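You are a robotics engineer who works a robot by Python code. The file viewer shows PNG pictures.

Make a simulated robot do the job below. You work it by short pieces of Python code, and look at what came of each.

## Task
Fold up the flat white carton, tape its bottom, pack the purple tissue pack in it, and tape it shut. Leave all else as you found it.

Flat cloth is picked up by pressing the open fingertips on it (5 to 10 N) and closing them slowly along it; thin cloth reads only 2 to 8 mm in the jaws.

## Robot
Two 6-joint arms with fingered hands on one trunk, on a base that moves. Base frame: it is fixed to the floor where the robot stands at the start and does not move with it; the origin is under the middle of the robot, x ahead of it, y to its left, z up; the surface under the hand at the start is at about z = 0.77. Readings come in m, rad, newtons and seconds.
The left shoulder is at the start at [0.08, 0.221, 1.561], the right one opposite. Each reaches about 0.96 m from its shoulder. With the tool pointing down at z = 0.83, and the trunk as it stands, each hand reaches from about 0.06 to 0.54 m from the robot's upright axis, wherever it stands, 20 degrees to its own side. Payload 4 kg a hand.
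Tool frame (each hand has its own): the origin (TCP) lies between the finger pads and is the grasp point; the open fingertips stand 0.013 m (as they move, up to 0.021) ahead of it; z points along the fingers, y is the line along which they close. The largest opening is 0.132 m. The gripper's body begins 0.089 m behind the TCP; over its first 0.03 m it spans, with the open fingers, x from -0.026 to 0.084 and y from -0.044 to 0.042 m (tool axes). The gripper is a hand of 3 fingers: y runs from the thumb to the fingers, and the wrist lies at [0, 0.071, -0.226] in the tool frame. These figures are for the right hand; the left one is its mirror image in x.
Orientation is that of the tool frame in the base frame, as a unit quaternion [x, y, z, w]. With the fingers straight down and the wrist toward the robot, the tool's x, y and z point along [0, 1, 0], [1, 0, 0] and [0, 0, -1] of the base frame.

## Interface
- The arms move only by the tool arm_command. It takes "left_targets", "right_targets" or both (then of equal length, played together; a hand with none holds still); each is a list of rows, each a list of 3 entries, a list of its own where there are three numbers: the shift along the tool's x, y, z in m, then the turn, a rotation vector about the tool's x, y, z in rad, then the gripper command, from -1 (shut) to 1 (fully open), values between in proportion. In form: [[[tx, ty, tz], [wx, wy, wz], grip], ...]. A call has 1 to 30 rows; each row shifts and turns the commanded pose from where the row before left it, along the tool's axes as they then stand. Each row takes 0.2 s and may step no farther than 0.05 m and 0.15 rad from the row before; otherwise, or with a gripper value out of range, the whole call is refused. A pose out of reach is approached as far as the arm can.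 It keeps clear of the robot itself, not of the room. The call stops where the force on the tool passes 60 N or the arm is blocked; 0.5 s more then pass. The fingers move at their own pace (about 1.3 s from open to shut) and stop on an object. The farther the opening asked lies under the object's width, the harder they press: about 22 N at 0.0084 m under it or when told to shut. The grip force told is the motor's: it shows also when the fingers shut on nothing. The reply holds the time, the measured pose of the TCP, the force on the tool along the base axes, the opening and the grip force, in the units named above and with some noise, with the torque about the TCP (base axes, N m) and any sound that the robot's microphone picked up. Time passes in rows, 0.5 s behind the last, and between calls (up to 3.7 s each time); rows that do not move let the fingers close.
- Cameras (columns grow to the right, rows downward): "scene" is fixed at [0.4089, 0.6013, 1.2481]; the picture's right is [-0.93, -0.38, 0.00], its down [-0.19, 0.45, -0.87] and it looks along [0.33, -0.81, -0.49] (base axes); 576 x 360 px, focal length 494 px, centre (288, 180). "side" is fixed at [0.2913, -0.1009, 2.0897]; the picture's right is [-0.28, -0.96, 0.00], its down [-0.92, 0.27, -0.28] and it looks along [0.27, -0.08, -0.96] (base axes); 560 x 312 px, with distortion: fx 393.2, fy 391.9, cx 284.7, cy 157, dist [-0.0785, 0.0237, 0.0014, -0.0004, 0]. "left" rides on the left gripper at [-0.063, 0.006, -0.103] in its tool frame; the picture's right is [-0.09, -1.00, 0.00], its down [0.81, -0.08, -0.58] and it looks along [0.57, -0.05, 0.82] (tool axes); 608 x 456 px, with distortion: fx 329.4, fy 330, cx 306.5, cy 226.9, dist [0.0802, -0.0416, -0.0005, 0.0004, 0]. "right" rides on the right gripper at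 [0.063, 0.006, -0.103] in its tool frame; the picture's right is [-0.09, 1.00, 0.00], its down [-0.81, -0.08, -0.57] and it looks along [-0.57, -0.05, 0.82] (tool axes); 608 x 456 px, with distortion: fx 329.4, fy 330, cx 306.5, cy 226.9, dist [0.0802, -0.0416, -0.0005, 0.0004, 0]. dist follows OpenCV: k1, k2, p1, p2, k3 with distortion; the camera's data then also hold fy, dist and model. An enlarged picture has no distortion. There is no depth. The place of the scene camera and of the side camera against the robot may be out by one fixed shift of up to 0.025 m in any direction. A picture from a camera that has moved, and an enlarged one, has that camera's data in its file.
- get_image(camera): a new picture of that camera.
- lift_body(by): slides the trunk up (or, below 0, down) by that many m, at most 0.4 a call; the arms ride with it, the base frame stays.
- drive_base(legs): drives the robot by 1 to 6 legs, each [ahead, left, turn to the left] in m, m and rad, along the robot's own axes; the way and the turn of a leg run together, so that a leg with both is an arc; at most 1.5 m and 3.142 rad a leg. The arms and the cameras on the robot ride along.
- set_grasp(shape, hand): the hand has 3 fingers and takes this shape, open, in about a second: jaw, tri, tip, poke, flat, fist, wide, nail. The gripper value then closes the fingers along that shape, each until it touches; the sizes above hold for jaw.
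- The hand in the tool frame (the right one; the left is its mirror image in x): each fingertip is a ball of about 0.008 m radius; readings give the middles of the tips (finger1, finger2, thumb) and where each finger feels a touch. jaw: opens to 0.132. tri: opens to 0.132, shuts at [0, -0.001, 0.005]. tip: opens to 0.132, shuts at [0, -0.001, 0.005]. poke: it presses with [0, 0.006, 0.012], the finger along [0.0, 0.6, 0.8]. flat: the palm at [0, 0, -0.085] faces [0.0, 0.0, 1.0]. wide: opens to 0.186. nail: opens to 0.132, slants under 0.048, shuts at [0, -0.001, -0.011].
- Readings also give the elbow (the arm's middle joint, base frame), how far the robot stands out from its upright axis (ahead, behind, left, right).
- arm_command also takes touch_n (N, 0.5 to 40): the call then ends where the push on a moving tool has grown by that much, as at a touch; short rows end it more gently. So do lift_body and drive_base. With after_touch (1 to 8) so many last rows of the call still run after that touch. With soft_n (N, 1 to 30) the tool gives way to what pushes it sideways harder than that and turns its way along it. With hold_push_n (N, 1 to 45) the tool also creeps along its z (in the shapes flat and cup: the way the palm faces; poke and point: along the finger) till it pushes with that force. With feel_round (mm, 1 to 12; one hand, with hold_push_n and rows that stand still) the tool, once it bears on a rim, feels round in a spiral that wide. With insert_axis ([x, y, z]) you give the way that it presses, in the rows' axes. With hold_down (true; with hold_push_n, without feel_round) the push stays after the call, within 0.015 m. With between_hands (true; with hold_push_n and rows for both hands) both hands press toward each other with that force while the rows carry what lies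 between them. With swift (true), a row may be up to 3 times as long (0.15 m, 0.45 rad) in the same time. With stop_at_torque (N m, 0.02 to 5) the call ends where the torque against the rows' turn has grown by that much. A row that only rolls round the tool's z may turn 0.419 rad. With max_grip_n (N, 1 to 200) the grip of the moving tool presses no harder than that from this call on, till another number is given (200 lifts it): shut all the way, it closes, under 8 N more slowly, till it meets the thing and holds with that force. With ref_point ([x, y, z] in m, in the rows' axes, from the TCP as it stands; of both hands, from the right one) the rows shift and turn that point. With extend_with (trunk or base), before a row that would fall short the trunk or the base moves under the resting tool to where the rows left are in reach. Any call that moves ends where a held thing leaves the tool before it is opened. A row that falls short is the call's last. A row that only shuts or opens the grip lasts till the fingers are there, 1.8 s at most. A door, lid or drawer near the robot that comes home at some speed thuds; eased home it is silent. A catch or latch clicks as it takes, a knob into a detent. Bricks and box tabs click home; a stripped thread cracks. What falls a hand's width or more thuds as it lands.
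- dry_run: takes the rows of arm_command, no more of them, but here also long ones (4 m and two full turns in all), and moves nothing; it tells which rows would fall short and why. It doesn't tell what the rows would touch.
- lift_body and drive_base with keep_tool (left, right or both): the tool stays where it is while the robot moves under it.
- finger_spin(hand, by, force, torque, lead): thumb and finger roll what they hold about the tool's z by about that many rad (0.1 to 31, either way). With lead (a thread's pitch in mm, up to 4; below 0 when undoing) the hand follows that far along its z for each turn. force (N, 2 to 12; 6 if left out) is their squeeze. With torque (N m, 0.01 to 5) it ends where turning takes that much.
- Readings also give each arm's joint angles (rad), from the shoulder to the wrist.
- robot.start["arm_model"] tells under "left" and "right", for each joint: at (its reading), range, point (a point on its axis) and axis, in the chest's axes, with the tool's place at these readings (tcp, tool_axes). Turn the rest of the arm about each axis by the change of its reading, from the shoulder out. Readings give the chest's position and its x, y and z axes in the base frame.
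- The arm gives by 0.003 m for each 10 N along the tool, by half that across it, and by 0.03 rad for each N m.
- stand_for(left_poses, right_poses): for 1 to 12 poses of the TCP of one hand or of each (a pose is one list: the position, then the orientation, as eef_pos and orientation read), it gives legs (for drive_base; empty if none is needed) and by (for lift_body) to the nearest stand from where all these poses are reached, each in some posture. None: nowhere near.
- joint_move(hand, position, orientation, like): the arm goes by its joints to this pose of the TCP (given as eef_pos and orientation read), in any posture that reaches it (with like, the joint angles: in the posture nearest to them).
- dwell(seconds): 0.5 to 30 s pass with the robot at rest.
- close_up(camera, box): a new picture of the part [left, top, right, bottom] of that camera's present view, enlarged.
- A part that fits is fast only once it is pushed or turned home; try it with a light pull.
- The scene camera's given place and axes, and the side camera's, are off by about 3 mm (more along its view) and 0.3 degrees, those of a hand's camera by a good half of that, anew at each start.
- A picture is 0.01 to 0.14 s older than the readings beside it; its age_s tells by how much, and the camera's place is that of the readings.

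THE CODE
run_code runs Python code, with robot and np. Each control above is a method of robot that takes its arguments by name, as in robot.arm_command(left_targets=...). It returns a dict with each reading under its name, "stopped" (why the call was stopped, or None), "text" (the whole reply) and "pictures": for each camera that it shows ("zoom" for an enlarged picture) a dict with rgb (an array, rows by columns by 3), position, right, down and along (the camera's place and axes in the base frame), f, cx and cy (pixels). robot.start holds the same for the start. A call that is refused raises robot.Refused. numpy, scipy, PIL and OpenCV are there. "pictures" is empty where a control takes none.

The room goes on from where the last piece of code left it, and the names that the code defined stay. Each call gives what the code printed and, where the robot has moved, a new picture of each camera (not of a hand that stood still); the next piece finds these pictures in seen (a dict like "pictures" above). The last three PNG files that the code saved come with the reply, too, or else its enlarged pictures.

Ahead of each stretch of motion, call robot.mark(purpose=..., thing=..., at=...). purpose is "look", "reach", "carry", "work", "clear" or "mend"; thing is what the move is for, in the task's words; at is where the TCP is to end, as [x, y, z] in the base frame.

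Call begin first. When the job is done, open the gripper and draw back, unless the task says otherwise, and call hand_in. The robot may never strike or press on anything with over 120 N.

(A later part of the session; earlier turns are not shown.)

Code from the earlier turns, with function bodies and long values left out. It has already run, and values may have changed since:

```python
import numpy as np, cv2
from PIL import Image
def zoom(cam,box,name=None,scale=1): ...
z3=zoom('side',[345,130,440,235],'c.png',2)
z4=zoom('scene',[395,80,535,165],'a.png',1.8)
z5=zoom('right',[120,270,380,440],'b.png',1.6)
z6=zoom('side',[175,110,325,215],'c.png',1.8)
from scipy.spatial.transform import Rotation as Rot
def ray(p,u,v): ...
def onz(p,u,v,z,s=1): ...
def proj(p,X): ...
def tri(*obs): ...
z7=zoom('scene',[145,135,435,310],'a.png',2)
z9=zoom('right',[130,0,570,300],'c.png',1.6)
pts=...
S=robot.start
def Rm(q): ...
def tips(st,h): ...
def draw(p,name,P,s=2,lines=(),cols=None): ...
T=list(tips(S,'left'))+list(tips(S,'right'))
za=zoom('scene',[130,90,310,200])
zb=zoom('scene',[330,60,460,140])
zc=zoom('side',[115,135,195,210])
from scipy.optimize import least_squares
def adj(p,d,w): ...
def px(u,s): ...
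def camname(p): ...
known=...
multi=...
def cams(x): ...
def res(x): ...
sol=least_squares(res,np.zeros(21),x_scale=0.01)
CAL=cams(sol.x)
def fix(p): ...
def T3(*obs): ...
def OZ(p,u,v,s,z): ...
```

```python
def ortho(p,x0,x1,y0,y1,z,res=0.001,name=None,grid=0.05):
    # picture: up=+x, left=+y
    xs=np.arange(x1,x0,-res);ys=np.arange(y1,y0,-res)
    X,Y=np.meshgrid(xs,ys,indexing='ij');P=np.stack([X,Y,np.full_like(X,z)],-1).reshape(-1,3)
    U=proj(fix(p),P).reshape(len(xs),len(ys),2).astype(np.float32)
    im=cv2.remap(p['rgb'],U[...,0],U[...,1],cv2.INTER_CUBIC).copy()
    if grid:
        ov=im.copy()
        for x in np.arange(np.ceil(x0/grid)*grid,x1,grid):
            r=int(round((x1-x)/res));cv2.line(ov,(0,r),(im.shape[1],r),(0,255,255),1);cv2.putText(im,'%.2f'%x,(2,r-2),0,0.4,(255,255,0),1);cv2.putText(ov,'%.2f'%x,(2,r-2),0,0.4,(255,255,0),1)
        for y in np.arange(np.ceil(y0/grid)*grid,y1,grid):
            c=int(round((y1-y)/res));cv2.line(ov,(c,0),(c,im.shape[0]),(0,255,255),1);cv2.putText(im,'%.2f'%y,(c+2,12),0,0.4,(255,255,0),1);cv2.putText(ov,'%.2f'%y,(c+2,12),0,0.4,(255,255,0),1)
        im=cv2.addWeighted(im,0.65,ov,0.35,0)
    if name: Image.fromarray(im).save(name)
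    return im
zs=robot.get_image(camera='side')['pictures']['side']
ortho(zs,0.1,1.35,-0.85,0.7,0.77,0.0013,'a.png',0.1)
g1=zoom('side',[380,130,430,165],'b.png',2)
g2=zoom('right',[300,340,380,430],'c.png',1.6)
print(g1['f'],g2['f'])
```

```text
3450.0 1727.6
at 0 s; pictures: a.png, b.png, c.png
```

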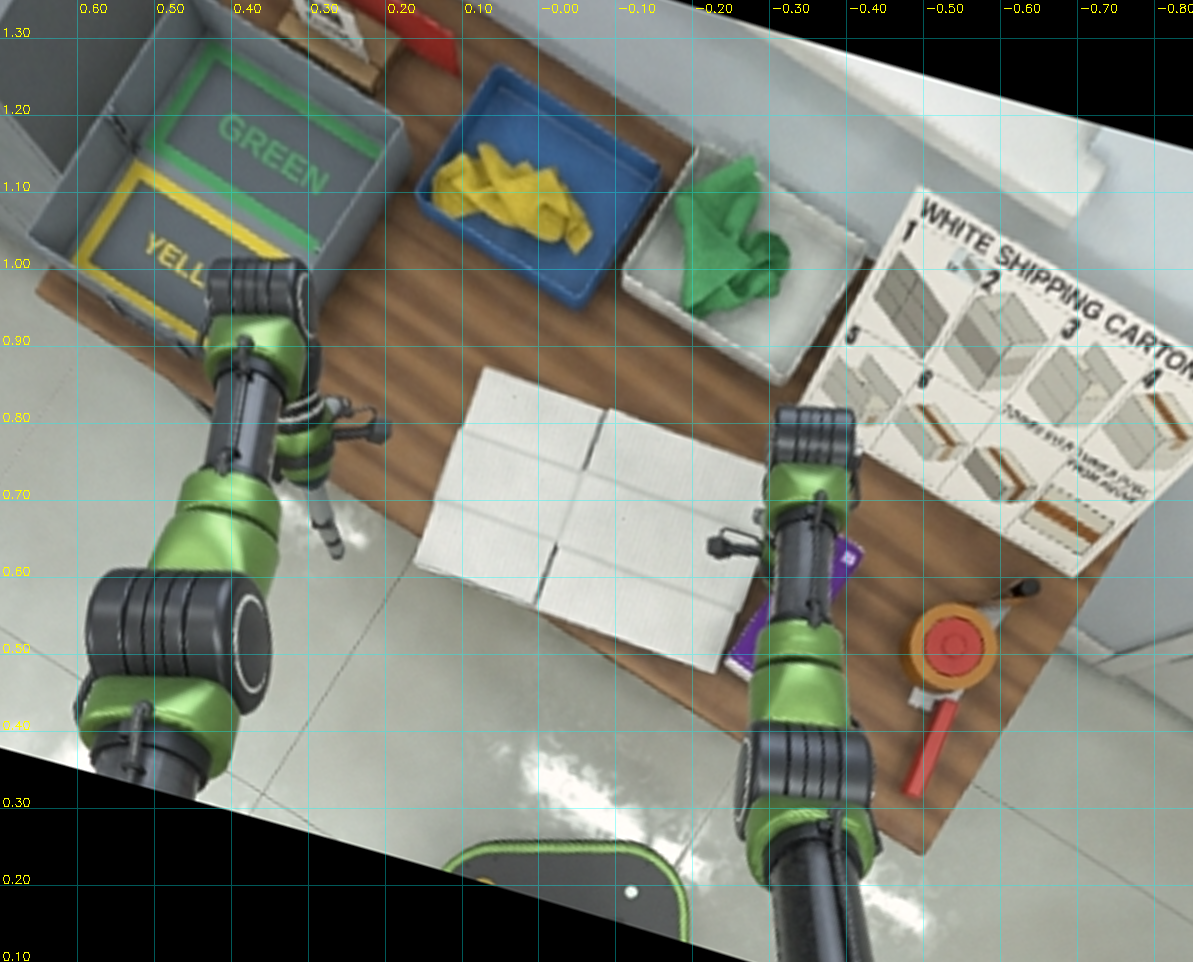

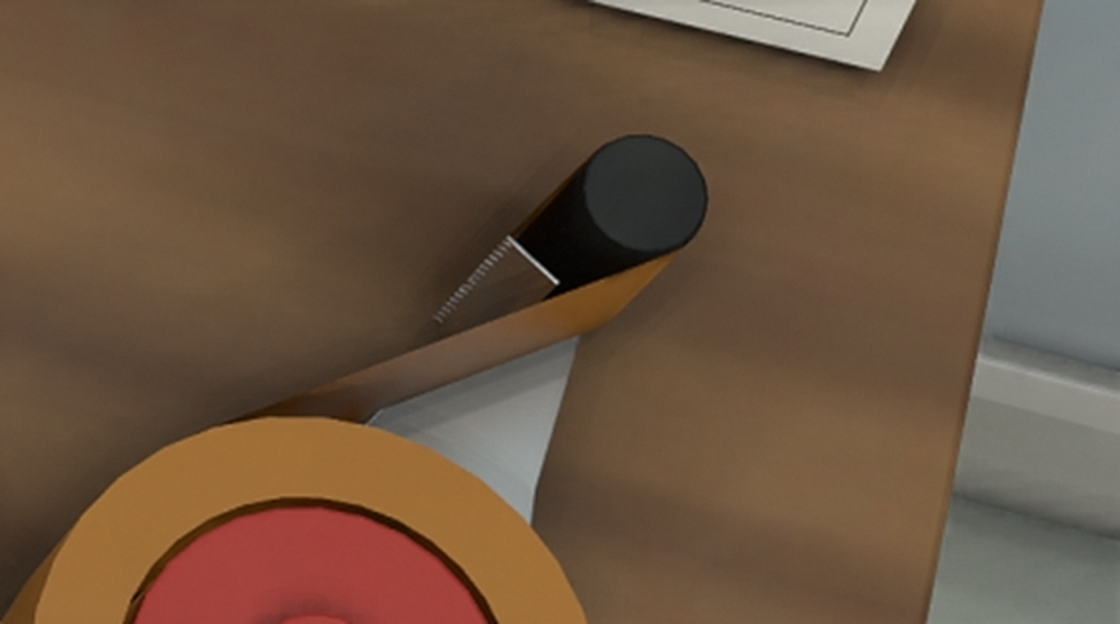

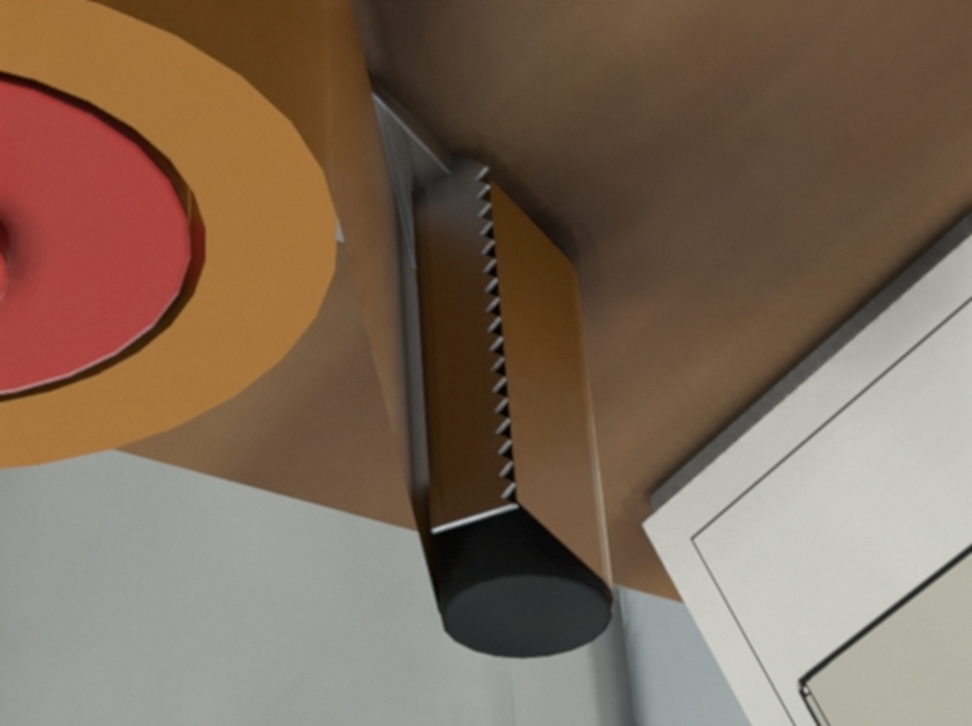

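```python
print('blade tip top',T3((g1,509,237,2),(g2,517,506,1.6),(z4,106,138,1.8)))
print('blade root top',T3((g1,558,283,2),(g2,434,530,1.6),(z4,143,137,1.8)))
print('blade tip bottom',T3((g1,435,321,2),(g2,487,166,1.6)))
print('roller top',T3((g1,646,192,2),(g2,526,616,1.6),(z4,120,108,1.8)))
for u,v in [(585,192),(707,197),(642,135),(645,251)]: print(' roller rim',OZ(g1,u,v,2,0.8235))
print('roll rim');
for u,v in [(455,230),(647,232),(551,139),(551,322)]: print(OZ(z3,u,v,2,0.822))
for u,v in [(126,228),(479,258),(330,301)]: print(OZ(z4,u,v,1.8,0.822))
print('handle')
print('front top-left',T3((z3,580,343,2),(z4,508,297,1.8)))
print('rear top-left',T3((z3,574,571,2),(z4,903,416,1.8)))
print('rear top-right',T3((z3,604,570,2),(z4,931,405,1.8)))
print('front top-right',T3((z3,607,345,2),(z4,535,291,1.8)))
print('rear bottom-left',T3((z3,558,572,2),(z4,880,515,1.8)))
print('front bottom-left',T3((z3,557,352,2),(z4,487,392,1.8)))
for u,v in [(501,376),(556,379),(502,337),(603,338),(620,170),(637,115)]: print('plate',OZ(z3,u,v,2,0.772))
print('table edge');E=[]
for u,v in [(36,141),(160,178),(200,191),(320,222),(409,248),(434,110)]: print(OZ(zs,u,v,1,0.77))
print('pack')
print(T3((z7,1103,117,2),(z9,68,168,1.6)), T3((z7,1090,197,2),(z9,125,128,1.6)))
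for z in(0.82,0.825):
  for u,v in [(68,168),(8,372),(712,508),(585,632)]: print(z,OZ(z9,u,v,1.6,z))
for u,v in [(125,128),(660,422)]: print(OZ(z9,u,v,1.6,0.775))
print(T3((zb,203,583,2),(z9,712,508,1.6)),T3((zb,398,527,2),(z9,585,632,1.6),(z3,296,93,2)))
```

```text
blade tip top (array([ 0.5728, -0.5898,  0.8217]), array([0.0005, 0.0015, 0.0014]))
blade root top (array([ 0.5614, -0.5954,  0.8216]), array([0.0005, 0.0016, 0.0015]))
blade tip bottom (array([ 0.5731, -0.5907,  0.7684]), array([0., 0.]))
roller top (array([ 0.5734, -0.618 ,  0.8229]), array([0.0007, 0.0018, 0.0016]))
 roller rim [ 0.5772 -0.6067  0.8235]
 roller rim [ 0.5696 -0.6289  0.8235]
 roller rim [ 0.585  -0.6216  0.8235]
 roller rim [ 0.5628 -0.6134  0.8235]
roll rim
[ 0.5147 -0.4696  0.822 ]
[ 0.4827 -0.5736  0.822 ]
[ 0.5498 -0.5412  0.822 ]
[ 0.4494 -0.5028  0.822 ]
[ 0.5513 -0.5106  0.822 ]
[ 0.4447 -0.527   0.822 ]
[ 0.483  -0.4728  0.822 ]
handle
front top-left (array([ 0.4341, -0.5165,  0.8146]), array([0.0003, 0.0003]))
rear top-left (array([ 0.3181, -0.468 ,  0.8136]), array([0.0016, 0.0016]))
rear top-right (array([ 0.3121, -0.4842,  0.812 ]), array([0.0002, 0.0002]))
front top-right (array([ 0.428 , -0.5314,  0.8123]), array([0.0013, 0.0013]))
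rear bottom-left (array([ 0.3193, -0.4685,  0.782 ]), array([0., 0.]))
front bottom-left (array([ 0.4357, -0.5122,  0.7844]), array([0.0011, 0.0011]))
plate [ 0.4342 -0.4801  0.772 ]
plate [ 0.4235 -0.51    0.772 ]
plate [ 0.4556 -0.4888  0.772 ]
plate [ 0.4384 -0.5449  0.772 ]
plate [ 0.5307 -0.5917  0.772 ]
plate [ 0.5598 -0.614   0.772 ]
table edge
[0.9688 0.6501 0.77  ]
[0.7037 0.2373 0.77  ]
[0.6199 0.1142 0.77  ]
[ 0.4041 -0.245   0.77  ]
[ 0.2377 -0.5003  0.77  ]
[ 0.6718 -0.7714  0.77  ]
pack
(array([ 0.4851, -0.2429,  0.8235]), array([0.0012, 0.0012])) (array([ 0.486 , -0.2408,  0.781 ]), array([0.0019, 0.0019]))
0.82 [ 0.4848 -0.243   0.82  ]
0.82 [ 0.45  -0.293  0.82 ]
0.82 [ 0.6534 -0.3584  0.82  ]
0.82 [ 0.6164 -0.4094  0.82  ]
0.825 [ 0.4869 -0.2423  0.825 ]
0.825 [ 0.453 -0.291  0.825]
0.825 [ 0.6512 -0.3547  0.825 ]
0.825 [ 0.6151 -0.4043  0.825 ]
[ 0.4859 -0.2409  0.775 ]
[ 0.6494 -0.3518  0.775 ]
(array([ 0.6504, -0.353 ,  0.8273]), array([0.0002, 0.0002])) (array([ 0.616 , -0.4078,  0.8253]), array([0.0016, 0.0027, 0.0014]))
at 0 s; pictures: none, as the robot has not moved
```

```python
open('kin.py','w').write('''
import numpy as np
from scipy.spatial.transform import Rotation as Rot, Slerp
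def rv(w):
    w=np.asarray(w,float);t=np.linalg.norm(w)
    if t<1e-12: return np.eye(3)
    k=w/t;K=np.array([[0,-k[2],k[1]],[k[2],0,-k[0]],[-k[1],k[0],0]])
    return np.eye(3)+np.sin(t)*K+(1-np.cos(t))*K@K
def lg(R): return Rot.from_matrix(R).as_rotvec()
def Rz(a): return rv([0,0,a])
def unit(v):
    v=np.asarray(v,float);return v/np.linalg.norm(v)
def zy(z,y):
    z=unit(z);y=np.asarray(y,float);y=unit(y-z*(y@z));return np.array([np.cross(y,z),y,z]).T
IDX=[0,1,3,4,5,6]
class Arm:
    def __init__(s,m):
        s.q0=np.array(m['at'])[IDX];s.rng=np.array(m['range'])[IDX]
        s.P=np.array(m['point'])[IDX];s.A=np.array([unit(a) for a in np.array(m['axis'])[IDX]])
        s.tcp=np.array(m['tcp']);U,_,V=np.linalg.svd(np.array(m['tool_axes']).T);s.R0=U@V
    def fk(s,q):
        R=np.eye(3);t=np.zeros(3);Ps=[];As=[]
        for i in range(6):
            Ps.append(R@s.P[i]+t);As.append(R@s.A[i])
            Ri=rv(s.A[i]*(q[i]-s.q0[i]));t=t+R@(s.P[i]-Ri@s.P[i]);R=R@Ri
        return R@s.tcp+t,R@s.R0,np.array(Ps),np.array(As)
    def ik(s,p,R,q,it=40,lim=True):
        q=np.array(q,float)
        for k in range(it):
            pp,RR,Ps,As=s.fk(q);e=np.r_[p-pp,0.25*lg(R@RR.T)]
            if np.linalg.norm(e)<1e-4: break
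            J=np.r_[np.cross(As,pp-Ps).T,0.25*As.T]
            dq=J.T@np.linalg.solve(J@J.T+1e-5*np.eye(6),e);m=np.abs(dq).max()
            if m>0.5: dq*=0.5/m
            q=q+dq
            if lim: q=np.clip(q,s.rng[:,0],s.rng[:,1])
        return q,np.linalg.norm(e)
    def allik(s,p,R):
        # closed form with a spherical wrist
        W0=s.P[4];w=p+R@(s.R0.T@(W0-s.tcp));out=[]
        sh=s.P[1];d=w-sh
        a0=np.arctan2((W0-sh)[1],(W0-sh)[0]);sg=np.sign(s.A[0][2])
        l1=np.linalg.norm(s.P[2]-sh);l2=np.linalg.norm(W0-s.P[2]);D=np.linalg.norm(d)
        if D>l1+l2-0.002: return []
        el=lambda D:np.arccos(np.clip((D*D-l1*l1-l2*l2)/(2*l1*l2),-1,1))
        al=lambda D:np.arccos(np.clip((D*D+l1*l1-l2*l2)/(2*l1*D),-1,1))
        d0=W0-sh;D0=np.linalg.norm(d0)
        q1=s.q0[0]+sg*(np.arctan2(d[1],d[0])-a0)
        q3=s.q0[2]+el(D)-el(D0)
        q2=s.q0[1]+(np.arctan2(d[2],np.hypot(d[0],d[1]))-al(D))-(np.arctan2(d0[2],np.hypot(d0[0],d0[1]))-al(D0))
        _,_,Ps,As=s.fk([q1,q2,q3,0,0,0])
        f=R@(s.R0.T@s.A[5]);a5=As[3];a6=As[4];f0=As[5]
        c=np.clip(f@f0,-1,1)
        for q6 in(-np.arccos(c),np.arccos(c)):
            g=rv(a6*q6)@f0;g=g-a5*(g@a5);h=f-a5*(f@a5)
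            q5=np.arctan2(np.cross(g,h)@a5,g@h)
            _,RR,_,A2=s.fk([q1,q2,q3,q5,q6,0]);q7=lg(R@RR.T)@A2[5]
            q,e=s.ik(p,R,[q1,q2,q3,q5,q6,q7],it=6,lim=False)
            if e<2e-3: out.append(q)
        return out
    def margin(s,q): return np.min(np.minimum(q-s.rng[:,0],s.rng[:,1]-q))
''')
import sys;sys.path.insert(0,'.')
from kin import *
ARM={h:Arm(S['arm_model'][h]) for h in('left','right')}
def chest_of(st): return np.array(st['chest position']),np.array(st['chest axes']).T
def qof(st,h): return np.array(st[h+'_joint angles'])[IDX]
C0,CR0=chest_of(S)
for h in ARM:
    p,R,Ps,As=ARM[h].fk(qof(S,h));print(C0+CR0@p,S[h+'_eef_pos'],lg((CR0@R).T@Rm(S[h+'_orientation'])))
    print(ARM[h].allik(p,R))
# table frame
hd=np.radians(-32.4);W=np.array([np.cos(hd),np.sin(hd),0]);U=np.array([-np.sin(hd),np.cos(hd),0]);Z=np.array([0,0,1.]);RT=np.array([W,U,Z]).T
T0=W*0.469
def tb(w,u,z): return T0+W*w+U*u+Z*z
def totb(X): return (np.asarray(X,float)-T0)@RT
for k,X in dict(nearleft=[0.6176,0.1597,.778],farleft=[0.8679,0.0681,.778],nearright=[0.4722,-0.227,.783],slot=[0.562,0.006,.784],pack1=[0.4851,-0.2429,.82],pack2=[0.615,-0.407,.82],handle=[0.431,-0.524,.8],hrear=[0.315,-0.476,.8],roller=[0.5734,-0.618,.8],edge=[0.7037,0.2373,.77],edge2=[0.4041,-0.245,.77]).items(): print(k,totb(X))
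a=ARM['left'];print(np.linalg.norm(a.P[2]-a.P[1]),np.linalg.norm(a.P[4]-a.P[2]))
```

```text
[0.6462 0.2028 0.9991] [0.6497, 0.2022, 0.9977] [ 0.0057  0.     -0.0004]
[]
[ 0.5569 -0.2778  0.9138] [0.5604, -0.2779, 0.9125] [ 0.0034  0.0004 -0.0003]
[array([ 0.103,  0.55 ,  0.773, -0.073, -2.014, -0.11 ]), array([0.1029, 0.5505, 0.7717, 3.0687, 2.0132, 3.0318])]
nearleft [-0.0331  0.4658  0.778 ]
farleft [0.2273 0.5225 0.778 ]
nearright [0.0513 0.0614 0.783 ]
slot [0.0023 0.3062 0.784 ]
pack1 [0.0707 0.0548 0.82  ]
pack2 [ 0.2683 -0.0141  0.82  ]
handle [ 0.1757 -0.2115  0.8   ]
hrear [ 0.052  -0.2331  0.8   ]
roller [ 0.3463 -0.2146  0.8   ]
edge [-0.002   0.5774  0.77  ]
edge2 [0.0035 0.0097 0.77  ]
0.37685188071707965 0.34420624631171354
at 0 s; pictures: none, as the robot has not moved
```

```python
def stand(w,u,dh=0,lift=0):
    P=tb(w,u,0);R=Rz(hd+dh)
    return P+R@np.array([0.005,-0.003,1.5601+lift]),R
def sols(h,p,R,ch):
    return [q for q in ARM[h].allik(ch[1].T@(p-ch[0]),ch[1].T@R)]
def track(h,path,ch,q):
    a=ARM[h];Q=[];
    for p,R in path:
        q,e=a.ik(ch[1].T@(p-ch[0]),ch[1].T@R,q,it=15,lim=False)
        if e>2e-3: return None
        Q.append(q)
    return np.array(Q)
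def marg(h,Q):
    a=ARM[h];m=np.minimum(Q-a.rng[:,0],a.rng[:,1]-Q);m[:,2]=np.minimum(Q[:,2]-0.40,a.rng[2,1]-Q[:,2])
    return m.min(0)
def interp(a,b,n):
    w=lg(b[1]@a[1].T)
    return [(a[0]+(b[0]-a[0])*t,rv(w*t)@a[1]) for t in np.arange(1,n+1)/n]
def best(h,path,ch):
    out=[]
    for q in sols(h,*path[0],ch):
        Q=track(h,path,ch,q)
        if Q is not None: out.append((marg(h,Q).min(),np.abs(np.diff(Q,axis=0)).max() if len(Q)>1 else 0,Q))
    return sorted(out,key=lambda o:-o[0])
NL=np.array([0.6176,0.1597,0.776]);CU=unit([0.6176-0.4722,0.1597+0.227,0]);CW=np.cross(CU,Z);print(CU,CW)
def path1(al,thumbtop,cfin,yaw):
    z=np.cos(al)*CW-np.sin(al)*CU;R0=zy(z,-Z if thumbtop else Z)
    loc=np.array([0.013,-0.03,0]) # cw,cu from near-left corner
    Rc=np.array([CW,CU,Z]).T
    far0=NL+CW*0.267-CU*0.207
    path=[]
    for t in np.linspace(0,1,10):
        Rn=Rz(t*(hd+yaw-np.arctan2(CW[1],CW[0])))@Rc@rv([0,t*np.pi/2,0])
        far=far0+(cfin-far0)*t
        path.append((far+Rn@(loc+[-0.267,0.207,0]),Rn@Rc.T@R0))
    e=Rz(hd+yaw)@[0,1,0];n=Rz(hd+yaw)@[1,0,0]
    V=(cfin+e*(0.21-0.06)+Z*0.133,zy(-e-0.2*Z,-n))
    return path,V,(cfin-e*(0.21-0.06)+Z*0.133,zy(e-0.2*Z,-n))
for wb in(-0.40,-0.5):
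 for ub in(0.2,0.3):
  for lift in(-0.15,-0.3):
   for al in(0,0.4,0.8):
    path,VL,VR=path1(al,True,tb(0.14,0.32,0.77),0)
    ch=stand(wb,ub,0,lift)
    b=best('left',path+interp(path[-1],VL,6),ch);br=best('right',[VR],ch)
    print(wb,ub,lift,al,[(round(x[0],2),round(x[1],2),x[2][0].round(1),x[2][9].round(1),x[2][-1].round(1)) for x in b[:1]],[(x[2][0].round(1)) for x in br[:2]] if al==0 else '')
```

```text
[0.3519 0.936  0.    ] [ 0.936  -0.3519  0.    ]
-0.4 0.2 -0.15 0 [(np.float64(-3.19), np.float64(1.62), array([-0.3, -0.1,  0.5,  0.4,  1.9,  2.9]), array([ 0.2,  0.2,  2.1, -3. ,  1.6,  6.1]), array([ 0.6,  0.3,  1. , -1.7,  1.4,  5.9]))] [array([ 0.1,  0.1,  1.4, -1.6,  0.9, -0.2]), array([ 0.1,  0.1,  1.4,  1.5, -0.9,  2.9])]
-0.4 0.2 -0.15 0.4 [(np.float64(0.04), np.float64(0.7), array([ 0.7, -0.1,  0.5, -0.7,  2. , -2.8]), array([ 0.4,  0.2,  2. , -2.6,  1.6, -0.1]), array([ 0.6,  0.3,  1. , -1.7,  1.4, -0.4]))] 
-0.4 0.2 -0.15 0.8 [] 
-0.4 0.2 -0.3 0 [(np.float64(-0.4), np.float64(0.77), array([-0.3, -0.6,  1.6,  0.4,  1.4,  2.7]), array([ 0.2,  0.5,  2.2,  0.1, -2. ,  3. ]), array([ 0.6,  0.3,  1.5,  1.4, -1.5,  3.2]))] [array([ 0.1,  0. ,  1.8, -1.9,  1. ,  0.3]), array([ 0.1,  0. ,  1.8,  1.2, -1. , -2.8])]
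-0.4 0.2 -0.3 0.4 [(np.float64(-0.04), np.float64(0.47), array([ 0.7, -0.5,  1.6, -0.6,  1.5, -2.4]), array([ 0.4,  0.5,  2.1, -2.5,  2. ,  0.2]), array([ 0.6,  0.3,  1.5, -1.7,  1.5,  0.1]))] 
-0.4 0.2 -0.3 0.8 [(np.float64(0.19), np.float64(0.34), array([ 0.9, -0.4,  1.5, -0.9,  1.8, -2. ]), array([ 0.6,  0.5,  2. , -2.2,  1.8,  0.3]), array([ 0.6,  0.3,  1.5, -1.7,  1.5,  0.1]))] 
-0.4 0.3 -0.15 0 [] [array([ 0.3,  0.1,  1.3, -1.7,  1.2, -0.2]), array([ 0.3,  0.1,  1.3,  1.5, -1.2,  2.9])]
-0.4 0.3 -0.15 0.4 [(np.float64(-3.01), np.float64(1.01), array([-0.4, -0.1,  0.5, -3. , -1.9, -0.1]), array([ 0.2,  0.2,  2.1, -5.9, -1.6,  3.3]), array([ 0.4,  0.2,  1.2, -4.8, -1.3,  2.9]))] 
-0.4 0.3 -0.15 0.8 [(np.float64(0.0), np.float64(0.71), array([ 0.4, -0. ,  0.4, -0.8,  2. , -2.8]), array([ 0.3,  0.2,  1.9, -2.3,  1.5,  0.1]), array([ 0.4,  0.2,  1.2, -1.7,  1.3, -0.3]))] 
-0.4 0.3 -0.3 0 [(np.float64(-0.16), np.float64(0.63), array([-1. , -0.4,  1.5, -2.3, -1.6, -0.9]), array([-0.1,  0.5,  2.2, -0. , -2. , -3.1]), array([ 0.4,  0.1,  1.7,  1.3, -1.3, -3. ]))] [array([ 0.3,  0.1,  1.8, -1.8,  1.2,  0.2]), array([ 0.3,  0.1,  1.8,  1.3, -1.2, -2.9])]
-0.4 0.3 -0.3 0.4 [(np.float64(-2.97), np.float64(1.43), array([-0.4, -0.6,  1.6, -3. , -1.3, -0.2]), array([ 0.2,  0.5,  2.2, -5.8, -1.9,  3.4]), array([ 0.4,  0.1,  1.7, -4.9, -1.3,  3.3]))] 
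-0.4 0.3 -0.3 0.8 [(np.float64(0.06), np.float64(0.45), array([ 0.4, -0.5,  1.5, -0.7,  1.5, -2.3]), array([ 0.3,  0.4,  2.1, -2.3,  1.8,  0.5]), array([ 0.4,  0.1,  1.7, -1.8,  1.3,  0.2]))] 
-0.5 0.2 -0.15 0 [] [array([ 0.1,  0.4,  0.9, -1.6,  0.9, -0.4]), array([ 0.1,  0.4,  0.9,  1.6, -0.9,  2.8])]
-0.5 0.2 -0.15 0.4 [] 
-0.5 0.2 -0.15 0.8 [] 
-0.5 0.2 -0.3 0 [(np.float64(-1.26), np.float64(1.53), array([-0.1, -0.4,  1.5,  0.3,  1.2,  2.8]), array([ 0.2,  0.7,  1.8,  0.1, -1.8,  3. ]), array([ 0.5,  0.5,  1.2,  1.4, -1.4,  3.1]))] [array([ 0.1,  0.3,  1.5, -1.9,  1. ,  0.2]), array([ 0.1,  0.3,  1.5,  1.2, -1. , -2.9])]
-0.5 0.2 -0.3 0.4 [(np.float64(0.16), np.float64(0.62), array([ 0.3, -0.3,  1.4, -0.4,  1.3, -2.6]), array([ 0.3,  0.7,  1.8, -2.6,  1.8,  0.1]), array([ 0.5,  0.5,  1.2, -1.7,  1.4, -0. ]))] 
-0.5 0.2 -0.3 0.8 [(np.float64(0.34), np.float64(0.39), array([ 0.6, -0.2,  1.3, -0.8,  1.6, -2.1]), array([ 0.5,  0.7,  1.6, -2.2,  1.7,  0.2]), array([ 0.5,  0.5,  1.2, -1.7,  1.4, -0. ]))] 
-0.5 0.3 -0.15 0 [] [array([ 0.3,  0.4,  0.8, -1.6,  1.1, -0.4]), array([ 0.3,  0.4,  0.8,  1.6, -1.1,  2.7])]
-0.5 0.3 -0.15 0.4 [] 
-0.5 0.3 -0.15 0.8 [] 
-0.5 0.3 -0.3 0 [(np.float64(-0.11), np.float64(0.75), array([-0.6, -0.3,  1.4, -2.5, -1.4, -0.7]), array([-0. ,  0.7,  1.9, -0. , -1.8, -3.1]), array([ 0.3,  0.4,  1.4,  1.3, -1.2, -3. ]))] [array([ 0.3,  0.3,  1.4, -1.8,  1.2,  0.1]), array([ 0.3,  0.3,  1.4,  1.3, -1.2, -3. ])]
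-0.5 0.3 -0.3 0.4 [(np.float64(-0.14), np.float64(1.27), array([-0.2, -0.4,  1.5, -0. ,  1.2, -3.1]), array([ 0.1,  0.6,  1.8, -2.7,  1.8,  0.2]), array([ 0.3,  0.4,  1.4, -1.8,  1.2,  0.1]))] 
-0.5 0.3 -0.3 0.8 [(np.float64(0.27), np.float64(0.53), array([ 0.2, -0.3,  1.4, -0.6,  1.4, -2.4]), array([ 0.3,  0.6,  1.8, -2.4,  1.6,  0.4]), array([ 0.3,  0.4,  1.4, -1.8,  1.2,  0.1]))]
at 0 s; pictures: none, as the robot has not moved
```

```python
zb1=zoom('side',[20,10,180,160],'a.png',2)
zb2=zoom('scene',[0,230,200,360],'b.png',1.5)
# gun frame: origin roller centre (tape mid-height), axes a (to nose), b (roll side), n (up as it lies)
GA=unit([0.924,-0.382,0]);GB=np.cross(Z,GA);GR0=np.array([GA,GB,Z]).T;GP0=np.array([0.5734,-0.618,0.7975])
def grasp_in_gun(gam,s=-0.195):
    z=np.array([np.sin(gam),0,-np.cos(gam)]);return np.array([s,0.0325,0.0]),zy(z,[0,-1,0])
def gun_pose(roller,e,lean):
    # travel is -e; lean>0: handle leans toward the travel
    a=-Z*np.cos(lean)+e*np.sin(lean);b=e*np.cos(lean)+Z*np.sin(lean)
    return roller,np.array([a,b,np.cross(a,b)]).T
def comp(A,B): return A[0]+A[1]@B[0],A[1]@B[1]
def inv(A): return -A[1].T@A[0],A[1].T
def tape_path(c,psi,top,gam):
    e=Rz(hd+psi)@[1,0,0];G=grasp_in_gun(gam);r=np.radians
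    K=[(0.137,-0.05,-15),(0.137,0,-10),(0.125,0.012,5),(0,0.012,20),(-0.125,0.012,45),(-0.137,0,65),(-0.137,-0.05,65),(-0.14,-0.05,35)]
    return [comp(gun_pose(c+e*s+Z*(top+dz),e,r(l)),G) for s,dz,l in K]
Lb,Wb=0.25,0.168
def sq_path(c,d0,d1,tilt=0.3):
    PL=[];PR=[]
    for ph in np.radians([0,30,60,90,115]):
        dl=d0+(d1-d0)*min(1,ph/(np.pi/2));psi=dl-np.arctan2(Wb*np.sin(ph),Lb+Wb*np.cos(ph))
        e=Rz(hd+psi)@[1,0,0];g=Rz(ph)@e;b=Rz(ph/2)@e;n=np.cross(b,Z)
        A=(Lb*e+Wb*g)/2
        for P,sg in((PL,1),(PR,-1)):
            z=-sg*b*np.cos(tilt)-Z*np.sin(tilt);P.append((c+sg*A+Z*0.155+z*0.085,zy(z,-n)))
    return PL,PR
def dense(K,n=3):
    P=[K[0]]
    for a,b in zip(K[:-1],K[1:]): P+=interp(a,b,n)
    return P
def sc(h,P,ch):
    b=[x for x in best(h,P,ch) if x[1]<0.8]
    return round(float(b[0][0]),2) if b else -9
for wb in(-0.40,-0.45):
 for ub in(0.2,0.27):
  for lift in(-0.28,-0.36):
   for psi in(0.25,0.5):
    c=tb(0.17,0.33,0.77);ch=stand(wb,ub,0,lift)
    path,_,_=path1(0.75,True,c,-0.1);PL,PR=sq_path(c,np.pi/2-0.1,psi+0.6)
    print(wb,ub,lift,psi,sc('left',path+interp(path[-1],PL[0],4)+PL[1:],ch),sc('right',PR,ch),[(sc('right',dense(tape_path(c,psi,t,0.55),2),ch)) for t in(0.183,0.1)],sc('right',[comp((GP0,GR0),grasp_in_gun(0.55))],ch))
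```

```text
-0.4 0.2 -0.28 0.25 0.19 0.28 [-9, -9] 0.03
-0.4 0.2 -0.28 0.5 0.19 0.28 [-9, -9] 0.03
-0.4 0.2 -0.36 0.25 0.14 0.32 [-9, -9] -0.09
-0.4 0.2 -0.36 0.5 0.14 0.42 [-9, -9] -0.09
-0.4 0.27 -0.28 0.25 0.2 0.17 [-9, -9] -0.02
-0.4 0.27 -0.28 0.5 0.2 0.45 [-9, -9] -0.02
-0.4 0.27 -0.36 0.25 0.05 0.26 [-9, -9] -0.14
-0.4 0.27 -0.36 0.5 0.05 0.37 [-9, -9] -0.14
-0.45 0.2 -0.28 0.25 -9 0.25 [-9, -9] 0.11
-0.45 0.2 -0.28 0.5 0.31 0.25 [-9, -9] 0.11
-0.45 0.2 -0.36 0.25 0.16 0.45 [-9, -9] -0.02
-0.45 0.2 -0.36 0.5 0.22 0.47 [-9, -9] -0.02
-0.45 0.27 -0.28 0.25 -9 0.15 [-9, -9] 0.07
-0.45 0.27 -0.28 0.5 0.3 0.47 [-9, -9] 0.07
-0.45 0.27 -0.36 0.25 0.15 0.37 [-9, -9] -0.06
-0.45 0.27 -0.36 0.5 0.15 0.37 [-9, -9] -0.06
at 0 s; pictures: a.png, b.png
```

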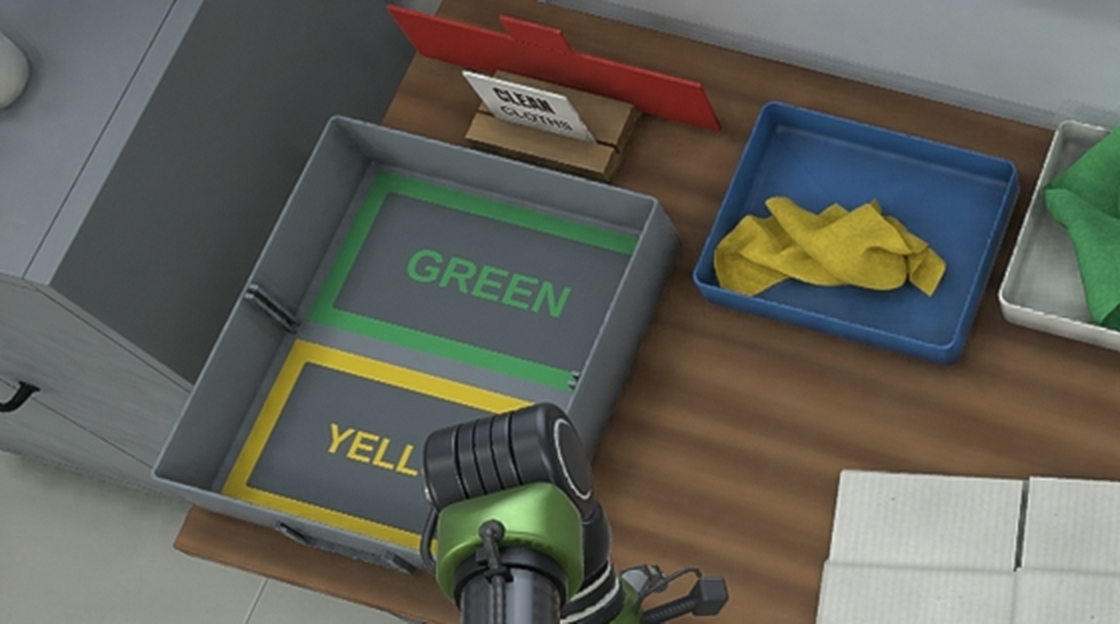

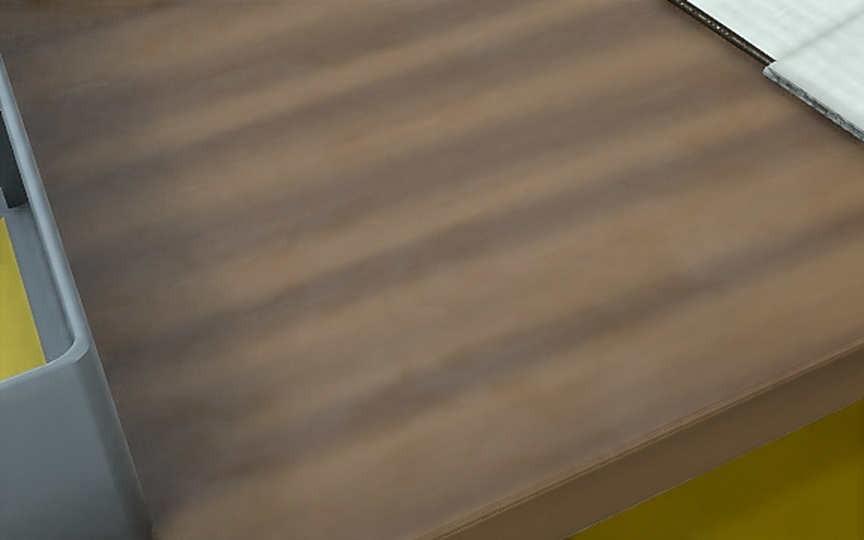

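```python
print('bin',[totb(OZ(zb1,680,243,2,0.77)),totb(OZ(zb1,657,199,2,0.87)),totb(OZ(zb2,152,540,1.5,0.77)),totb(OZ(zb2,85,345,1.5,0.87))])
print('blue',totb(OZ(zb1,700,300,2,0.77)),totb(OZ(zb1,955,365,2,0.77)),'white',totb(OZ(zs,238,92,1,0.77)),totb(OZ(zs,301,100,1,0.77)))
c=tb(0.17,0.33,0.77)
for wb,ub,lift,psi,gam in[(-0.45,0.25,-0.28,0.5,0.55),(-0.38,0.25,-0.2,0.25,0.55),(-0.38,0.25,-0.2,0.0,0.3)]:
    ch=stand(wb,ub,0,lift)
    for t in (0.183,0.1):
      print(wb,ub,lift,psi,gam,t)
      for P in tape_path(c,psi,t,gam): print('  ',totb(P[0]).round(2),[q.round(1) for q in sols('right',*P,ch)])
    print('pick',sols('right',*comp((GP0,GR0),grasp_in_gun(gam)),ch))
```

```text
bin [array([0.4046, 0.7488, 0.77  ]), array([0.3948, 0.7329, 0.87  ]), array([0.0467, 0.7451, 0.77  ]), array([0.0151, 0.7441, 0.87  ])]
blue [0.3541 0.7093 0.77  ] [0.3563 0.46   0.77  ] white [0.3817 0.4177 0.77  ] [0.4138 0.1868 0.77  ]
-0.45 0.25 -0.28 0.5 0.55 0.183
   [0.36 0.43 1.08] []
   [0.35 0.43 1.14] []
   [0.29 0.4  1.16] [array([-0.2,  1.3,  0.6,  1. , -1.2, -3.1]), array([-0.2,  1.3,  0.6, -2.1,  1.2,  0.1])]
   [0.14 0.31 1.16] [array([-0.1,  0.7,  1.8,  1.1, -1.4, -2.8]), array([-0.1,  0.7,  1.8, -2. ,  1.4,  0.3])]
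   [-0.04  0.21  1.13] [array([ 0.1,  0.1,  2.4,  1.5, -1.3,  3.1]), array([ 0.1,  0.1,  2.4, -1.6,  1.3, -0. ])]
   [-0.09  0.19  1.06] [array([ 0.3, -0.2,  2.4,  2. , -1.4,  2.5]), array([ 0.3, -0.2,  2.4, -1.2,  1.4, -0.7])]
   [-0.09  0.19  1.01] [array([ 0.3, -0.3,  2.2,  2. , -1.4,  2.3]), array([ 0.3, -0.3,  2.2, -1.2,  1.4, -0.8])]
   [-0.03  0.22  1.08] [array([ 0.1,  0.1,  2.3,  1.4, -1.4, -3.1]), array([ 0.1,  0.1,  2.3, -1.7,  1.4,  0. ])]
-0.45 0.25 -0.28 0.5 0.55 0.1
   [0.36 0.43 1.  ] []
   [0.35 0.43 1.06] []
   [0.29 0.4  1.08] [array([-0.2,  1.2,  0.6,  1.1, -1.1,  3.1]), array([-0.2,  1.2,  0.6, -2. ,  1.1, -0.1])]
   [0.14 0.31 1.08] [array([-0.1,  0.5,  1.7,  1.1, -1.3, -3. ]), array([-0.1,  0.5,  1.7, -2. ,  1.3,  0.2])]
   [-0.04  0.21  1.04] [array([ 0.1, -0.1,  2.3,  1.6, -1.3,  2.8]), array([ 0.1, -0.1,  2.3, -1.5,  1.3, -0.3])]
   [-0.09  0.19  0.98] [array([ 0.3, -0.3,  2.2,  2. , -1.5,  2.2]), array([ 0.3, -0.3,  2.2, -1.2,  1.5, -0.9])]
   [-0.09  0.19  0.93] [array([ 0.3, -0.3,  2. ,  2. , -1.5,  2.1]), array([ 0.3, -0.3,  2. , -1.1,  1.5, -1. ])]
   [-0.03  0.22  1.  ] [array([ 0.1, -0.1,  2.2,  1.5, -1.3,  2.9]), array([ 0.1, -0.1,  2.2, -1.7,  1.3, -0.2])]
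pick [array([ 0.6766,  0.4242,  1.3555,  0.8834, -1.9299,  0.7819]), array([ 0.6763,  0.4245,  1.3551, -2.2583,  1.9296, -2.3596])]
-0.38 0.25 -0.2 0.25 0.55 0.183
   [0.38 0.38 1.08] []
   [0.37 0.38 1.14] [array([-0.2,  1.1,  0.8,  0.8, -1.2, -2.7]), array([-0.2,  1.1,  0.8, -2.3,  1.2,  0.4])]
   [0.31 0.36 1.16] [array([-0.2,  0.8,  1.4,  0.8, -1.2, -2.7]), array([-0.2,  0.8,  1.4, -2.3,  1.2,  0.4])]
   [0.13 0.32 1.16] [array([-0.2,  0.3,  2.2,  0.8, -1.2, -2.7]), array([-0.2,  0.3,  2.2, -2.3,  1.2,  0.5])]
   [-0.06  0.27  1.13] [array([-0.2, -0.5,  2.6,  1.3, -0.8,  2.8]), array([-0.2, -0.5,  2.6, -1.8,  0.8, -0.3])]
   [-0.12  0.26  1.06] [array([-0.1, -0.8,  2.4,  2.1, -1. ,  1.7]), array([-0.1, -0.8,  2.4, -1.1,  1. , -1.4])]
   [-0.12  0.26  1.01] [array([-0.1, -0.8,  2.3,  2.1, -1.1,  1.6]), array([-0.1, -0.8,  2.3, -1. ,  1.1, -1.5])]
   [-0.05  0.27  1.08] [array([-0.2, -0.5,  2.5,  1.2, -0.9,  3. ]), array([-0.2, -0.5,  2.5, -2. ,  0.9, -0.2])]
-0.38 0.25 -0.2 0.25 0.55 0.1
   [0.38 0.38 1.  ] []
   [0.37 0.38 1.06] [array([-0.2,  1. ,  0.6,  0.9, -1. , -2.9]), array([-0.2,  1. ,  0.6, -2.3,  1. ,  0.2])]
   [0.31 0.36 1.08] [array([-0.2,  0.7,  1.3,  0.9, -1.1, -2.8]), array([-0.2,  0.7,  1.3, -2.3,  1.1,  0.3])]
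   [0.13 0.32 1.08] [array([-0.2,  0.1,  2.1,  0.9, -1.1, -2.9]), array([-0.2,  0.1,  2.1, -2.2,  1.1,  0.2])]
   [-0.06  0.27  1.04] [array([-0.2, -0.6,  2.4,  1.6, -0.8,  2.4]), array([-0.2, -0.6,  2.4, -1.6,  0.8, -0.7])]
   [-0.12  0.26  0.98] [array([-0.1, -0.8,  2.2,  2.2, -1.1,  1.5]), array([-0.1, -0.8,  2.2, -1. ,  1.1, -1.6])]
   [-0.12  0.26  0.93] [array([-0.1, -0.7,  2. ,  2.2, -1.2,  1.4]), array([-0.1, -0.7,  2. , -0.9,  1.2, -1.7])]
   [-0.05  0.27  1.  ] [array([-0.2, -0.5,  2.3,  1.4, -0.8,  2.6]), array([-0.2, -0.5,  2.3, -1.7,  0.8, -0.5])]
pick [array([ 0.7686,  0.2656,  1.357 ,  0.8316, -1.8961,  0.5924]), array([ 0.7684,  0.2659,  1.3565, -2.31  ,  1.8958, -2.5491])]
-0.38 0.25 -0.2 0.0 0.3 0.183
   [0.39 0.33 1.08] [array([-0.1,  0.8,  0.9,  0.9, -1. , -2.5]), array([-0.1,  0.8,  0.9, -2.2,  1. ,  0.6])]
   [0.37 0.33 1.14] [array([-0.1,  0.8,  1.2,  0.8, -1. , -2.4]), array([-0.1,  0.8,  1.2, -2.3,  1. ,  0.7])]
   [0.31 0.33 1.16] [array([-0.2,  0.6,  1.6,  0.8, -1. , -2.5]), array([-0.2,  0.6,  1.6, -2.3,  1. ,  0.6])]
   [0.13 0.33 1.16] [array([-0.2,  0.1,  2.2,  0.8, -0.9, -2.6]), array([-0.3,  0.1,  2.2, -2.4,  0.9,  0.6])]
   [-0.07  0.33  1.13] [array([-0.6, -0.6,  2.5,  1.3, -0.3,  2.8]), array([-0.6, -0.6,  2.5, -1.9,  0.3, -0.4])]
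   [-0.13  0.33  1.06] [array([-0.8, -0.7,  2.3,  2.9, -0.5,  0.8]), array([-0.8, -0.7,  2.3, -0.3,  0.5, -2.3])]
   [-0.13  0.33  1.01] [array([-0.8, -0.7,  2.2,  2.9, -0.6,  0.7]), array([-0.8, -0.7,  2.2, -0.2,  0.6, -2.4])]
   [-0.06  0.33  1.08] [array([-0.5, -0.5,  2.4,  1.2, -0.3,  3. ]), array([-0.5, -0.5,  2.4, -2. ,  0.3, -0.2])]
-0.38 0.25 -0.2 0.0 0.3 0.1
   [0.39 0.33 1.  ] [array([-0.1,  0.8,  0.7,  1.1, -0.8, -2.8]), array([-0.1,  0.8,  0.7, -2.1,  0.8,  0.3])]
   [0.37 0.33 1.06] [array([-0.1,  0.7,  1. ,  0.9, -0.9, -2.6]), array([-0.1,  0.7,  1. , -2.2,  0.9,  0.5])]
   [0.31 0.33 1.08] [array([-0.2,  0.5,  1.5,  0.9, -0.9, -2.7]), array([-0.2,  0.5,  1.5, -2.2,  0.9,  0.4])]
   [0.13 0.33 1.08] [array([-0.3, -0. ,  2.1,  0.9, -0.7, -2.8]), array([-0.3, -0. ,  2.1, -2.2,  0.7,  0.3])]
   [-0.07  0.33  1.04] [array([-0.6, -0.6,  2.3,  2.1, -0.3,  1.9]), array([-0.6, -0.6,  2.3, -1. ,  0.3, -1.3])]
   [-0.13  0.33  0.98] [array([-0.8, -0.7,  2.1,  2.9, -0.7,  0.7]), array([-0.8, -0.7,  2.1, -0.2,  0.7, -2.4])]
   [-0.13  0.33  0.93] [array([-0.8, -0.6,  1.9,  3. , -0.8,  0.7]), array([-0.8, -0.6,  1.9, -0.2,  0.8, -2.5])]
   [-0.06  0.33  1.  ] [array([-0.5, -0.6,  2.2,  1.9, -0.3,  2.2]), array([-0.5, -0.6,  2.2, -1.2,  0.3, -1. ])]
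pick [array([ 0.6872,  0.3568,  1.2927,  0.6974, -1.9806,  0.7795]), array([ 0.687 ,  0.3571,  1.2921, -2.4442,  1.9802, -2.3621])]
at 0 s; pictures: none, as the robot has not moved
```

```python
import itertools
out=[]
for wb,ub,lift,al,uc in itertools.product((-0.40,-0.44,-0.48),(0.14,0.18,0.22),(-0.26,-0.31,-0.36),(0.35,0.5),(0.30,)):
    c=tb(0.165,uc,0.77);ch=stand(wb,ub,0,lift)
    path,_,_=path1(al,True,c,-0.1);PL,PR=sq_path(c,np.pi/2-0.1,0.4+0.6)
    a=sc('left',dense(path,2)+interp(path[-1],PL[0],4)+PL[1:],ch)
    if a>0: out.append((a,sc('right',PR,ch),wb,ub,lift,al,uc))
for o in sorted(out,reverse=True)[:14]: print(o)
```

```text
(0.27, 0.18, -0.44, 0.18, -0.26, 0.5, 0.3)
(0.21, 0.2, -0.44, 0.22, -0.26, 0.5, 0.3)
(0.2, 0.24, -0.48, 0.22, -0.31, 0.5, 0.3)
(0.19, 0.49, -0.48, 0.14, -0.36, 0.5, 0.3)
(0.19, 0.28, -0.4, 0.14, -0.26, 0.5, 0.3)
(0.19, 0.2, -0.4, 0.18, -0.26, 0.5, 0.3)
(0.18, 0.4, -0.44, 0.14, -0.31, 0.5, 0.3)
(0.18, 0.18, -0.44, 0.18, -0.26, 0.35, 0.3)
(0.17, 0.43, -0.48, 0.18, -0.36, 0.5, 0.3)
(0.17, 0.33, -0.44, 0.18, -0.31, 0.5, 0.3)
(0.17, 0.28, -0.4, 0.14, -0.26, 0.35, 0.3)
(0.15, 0.49, -0.48, 0.14, -0.36, 0.35, 0.3)
(0.15, 0.4, -0.44, 0.14, -0.31, 0.35, 0.3)
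(0.13, 0.24, -0.48, 0.22, -0.31, 0.35, 0.3)
at 0 s; pictures: none, as the robot has not moved
```

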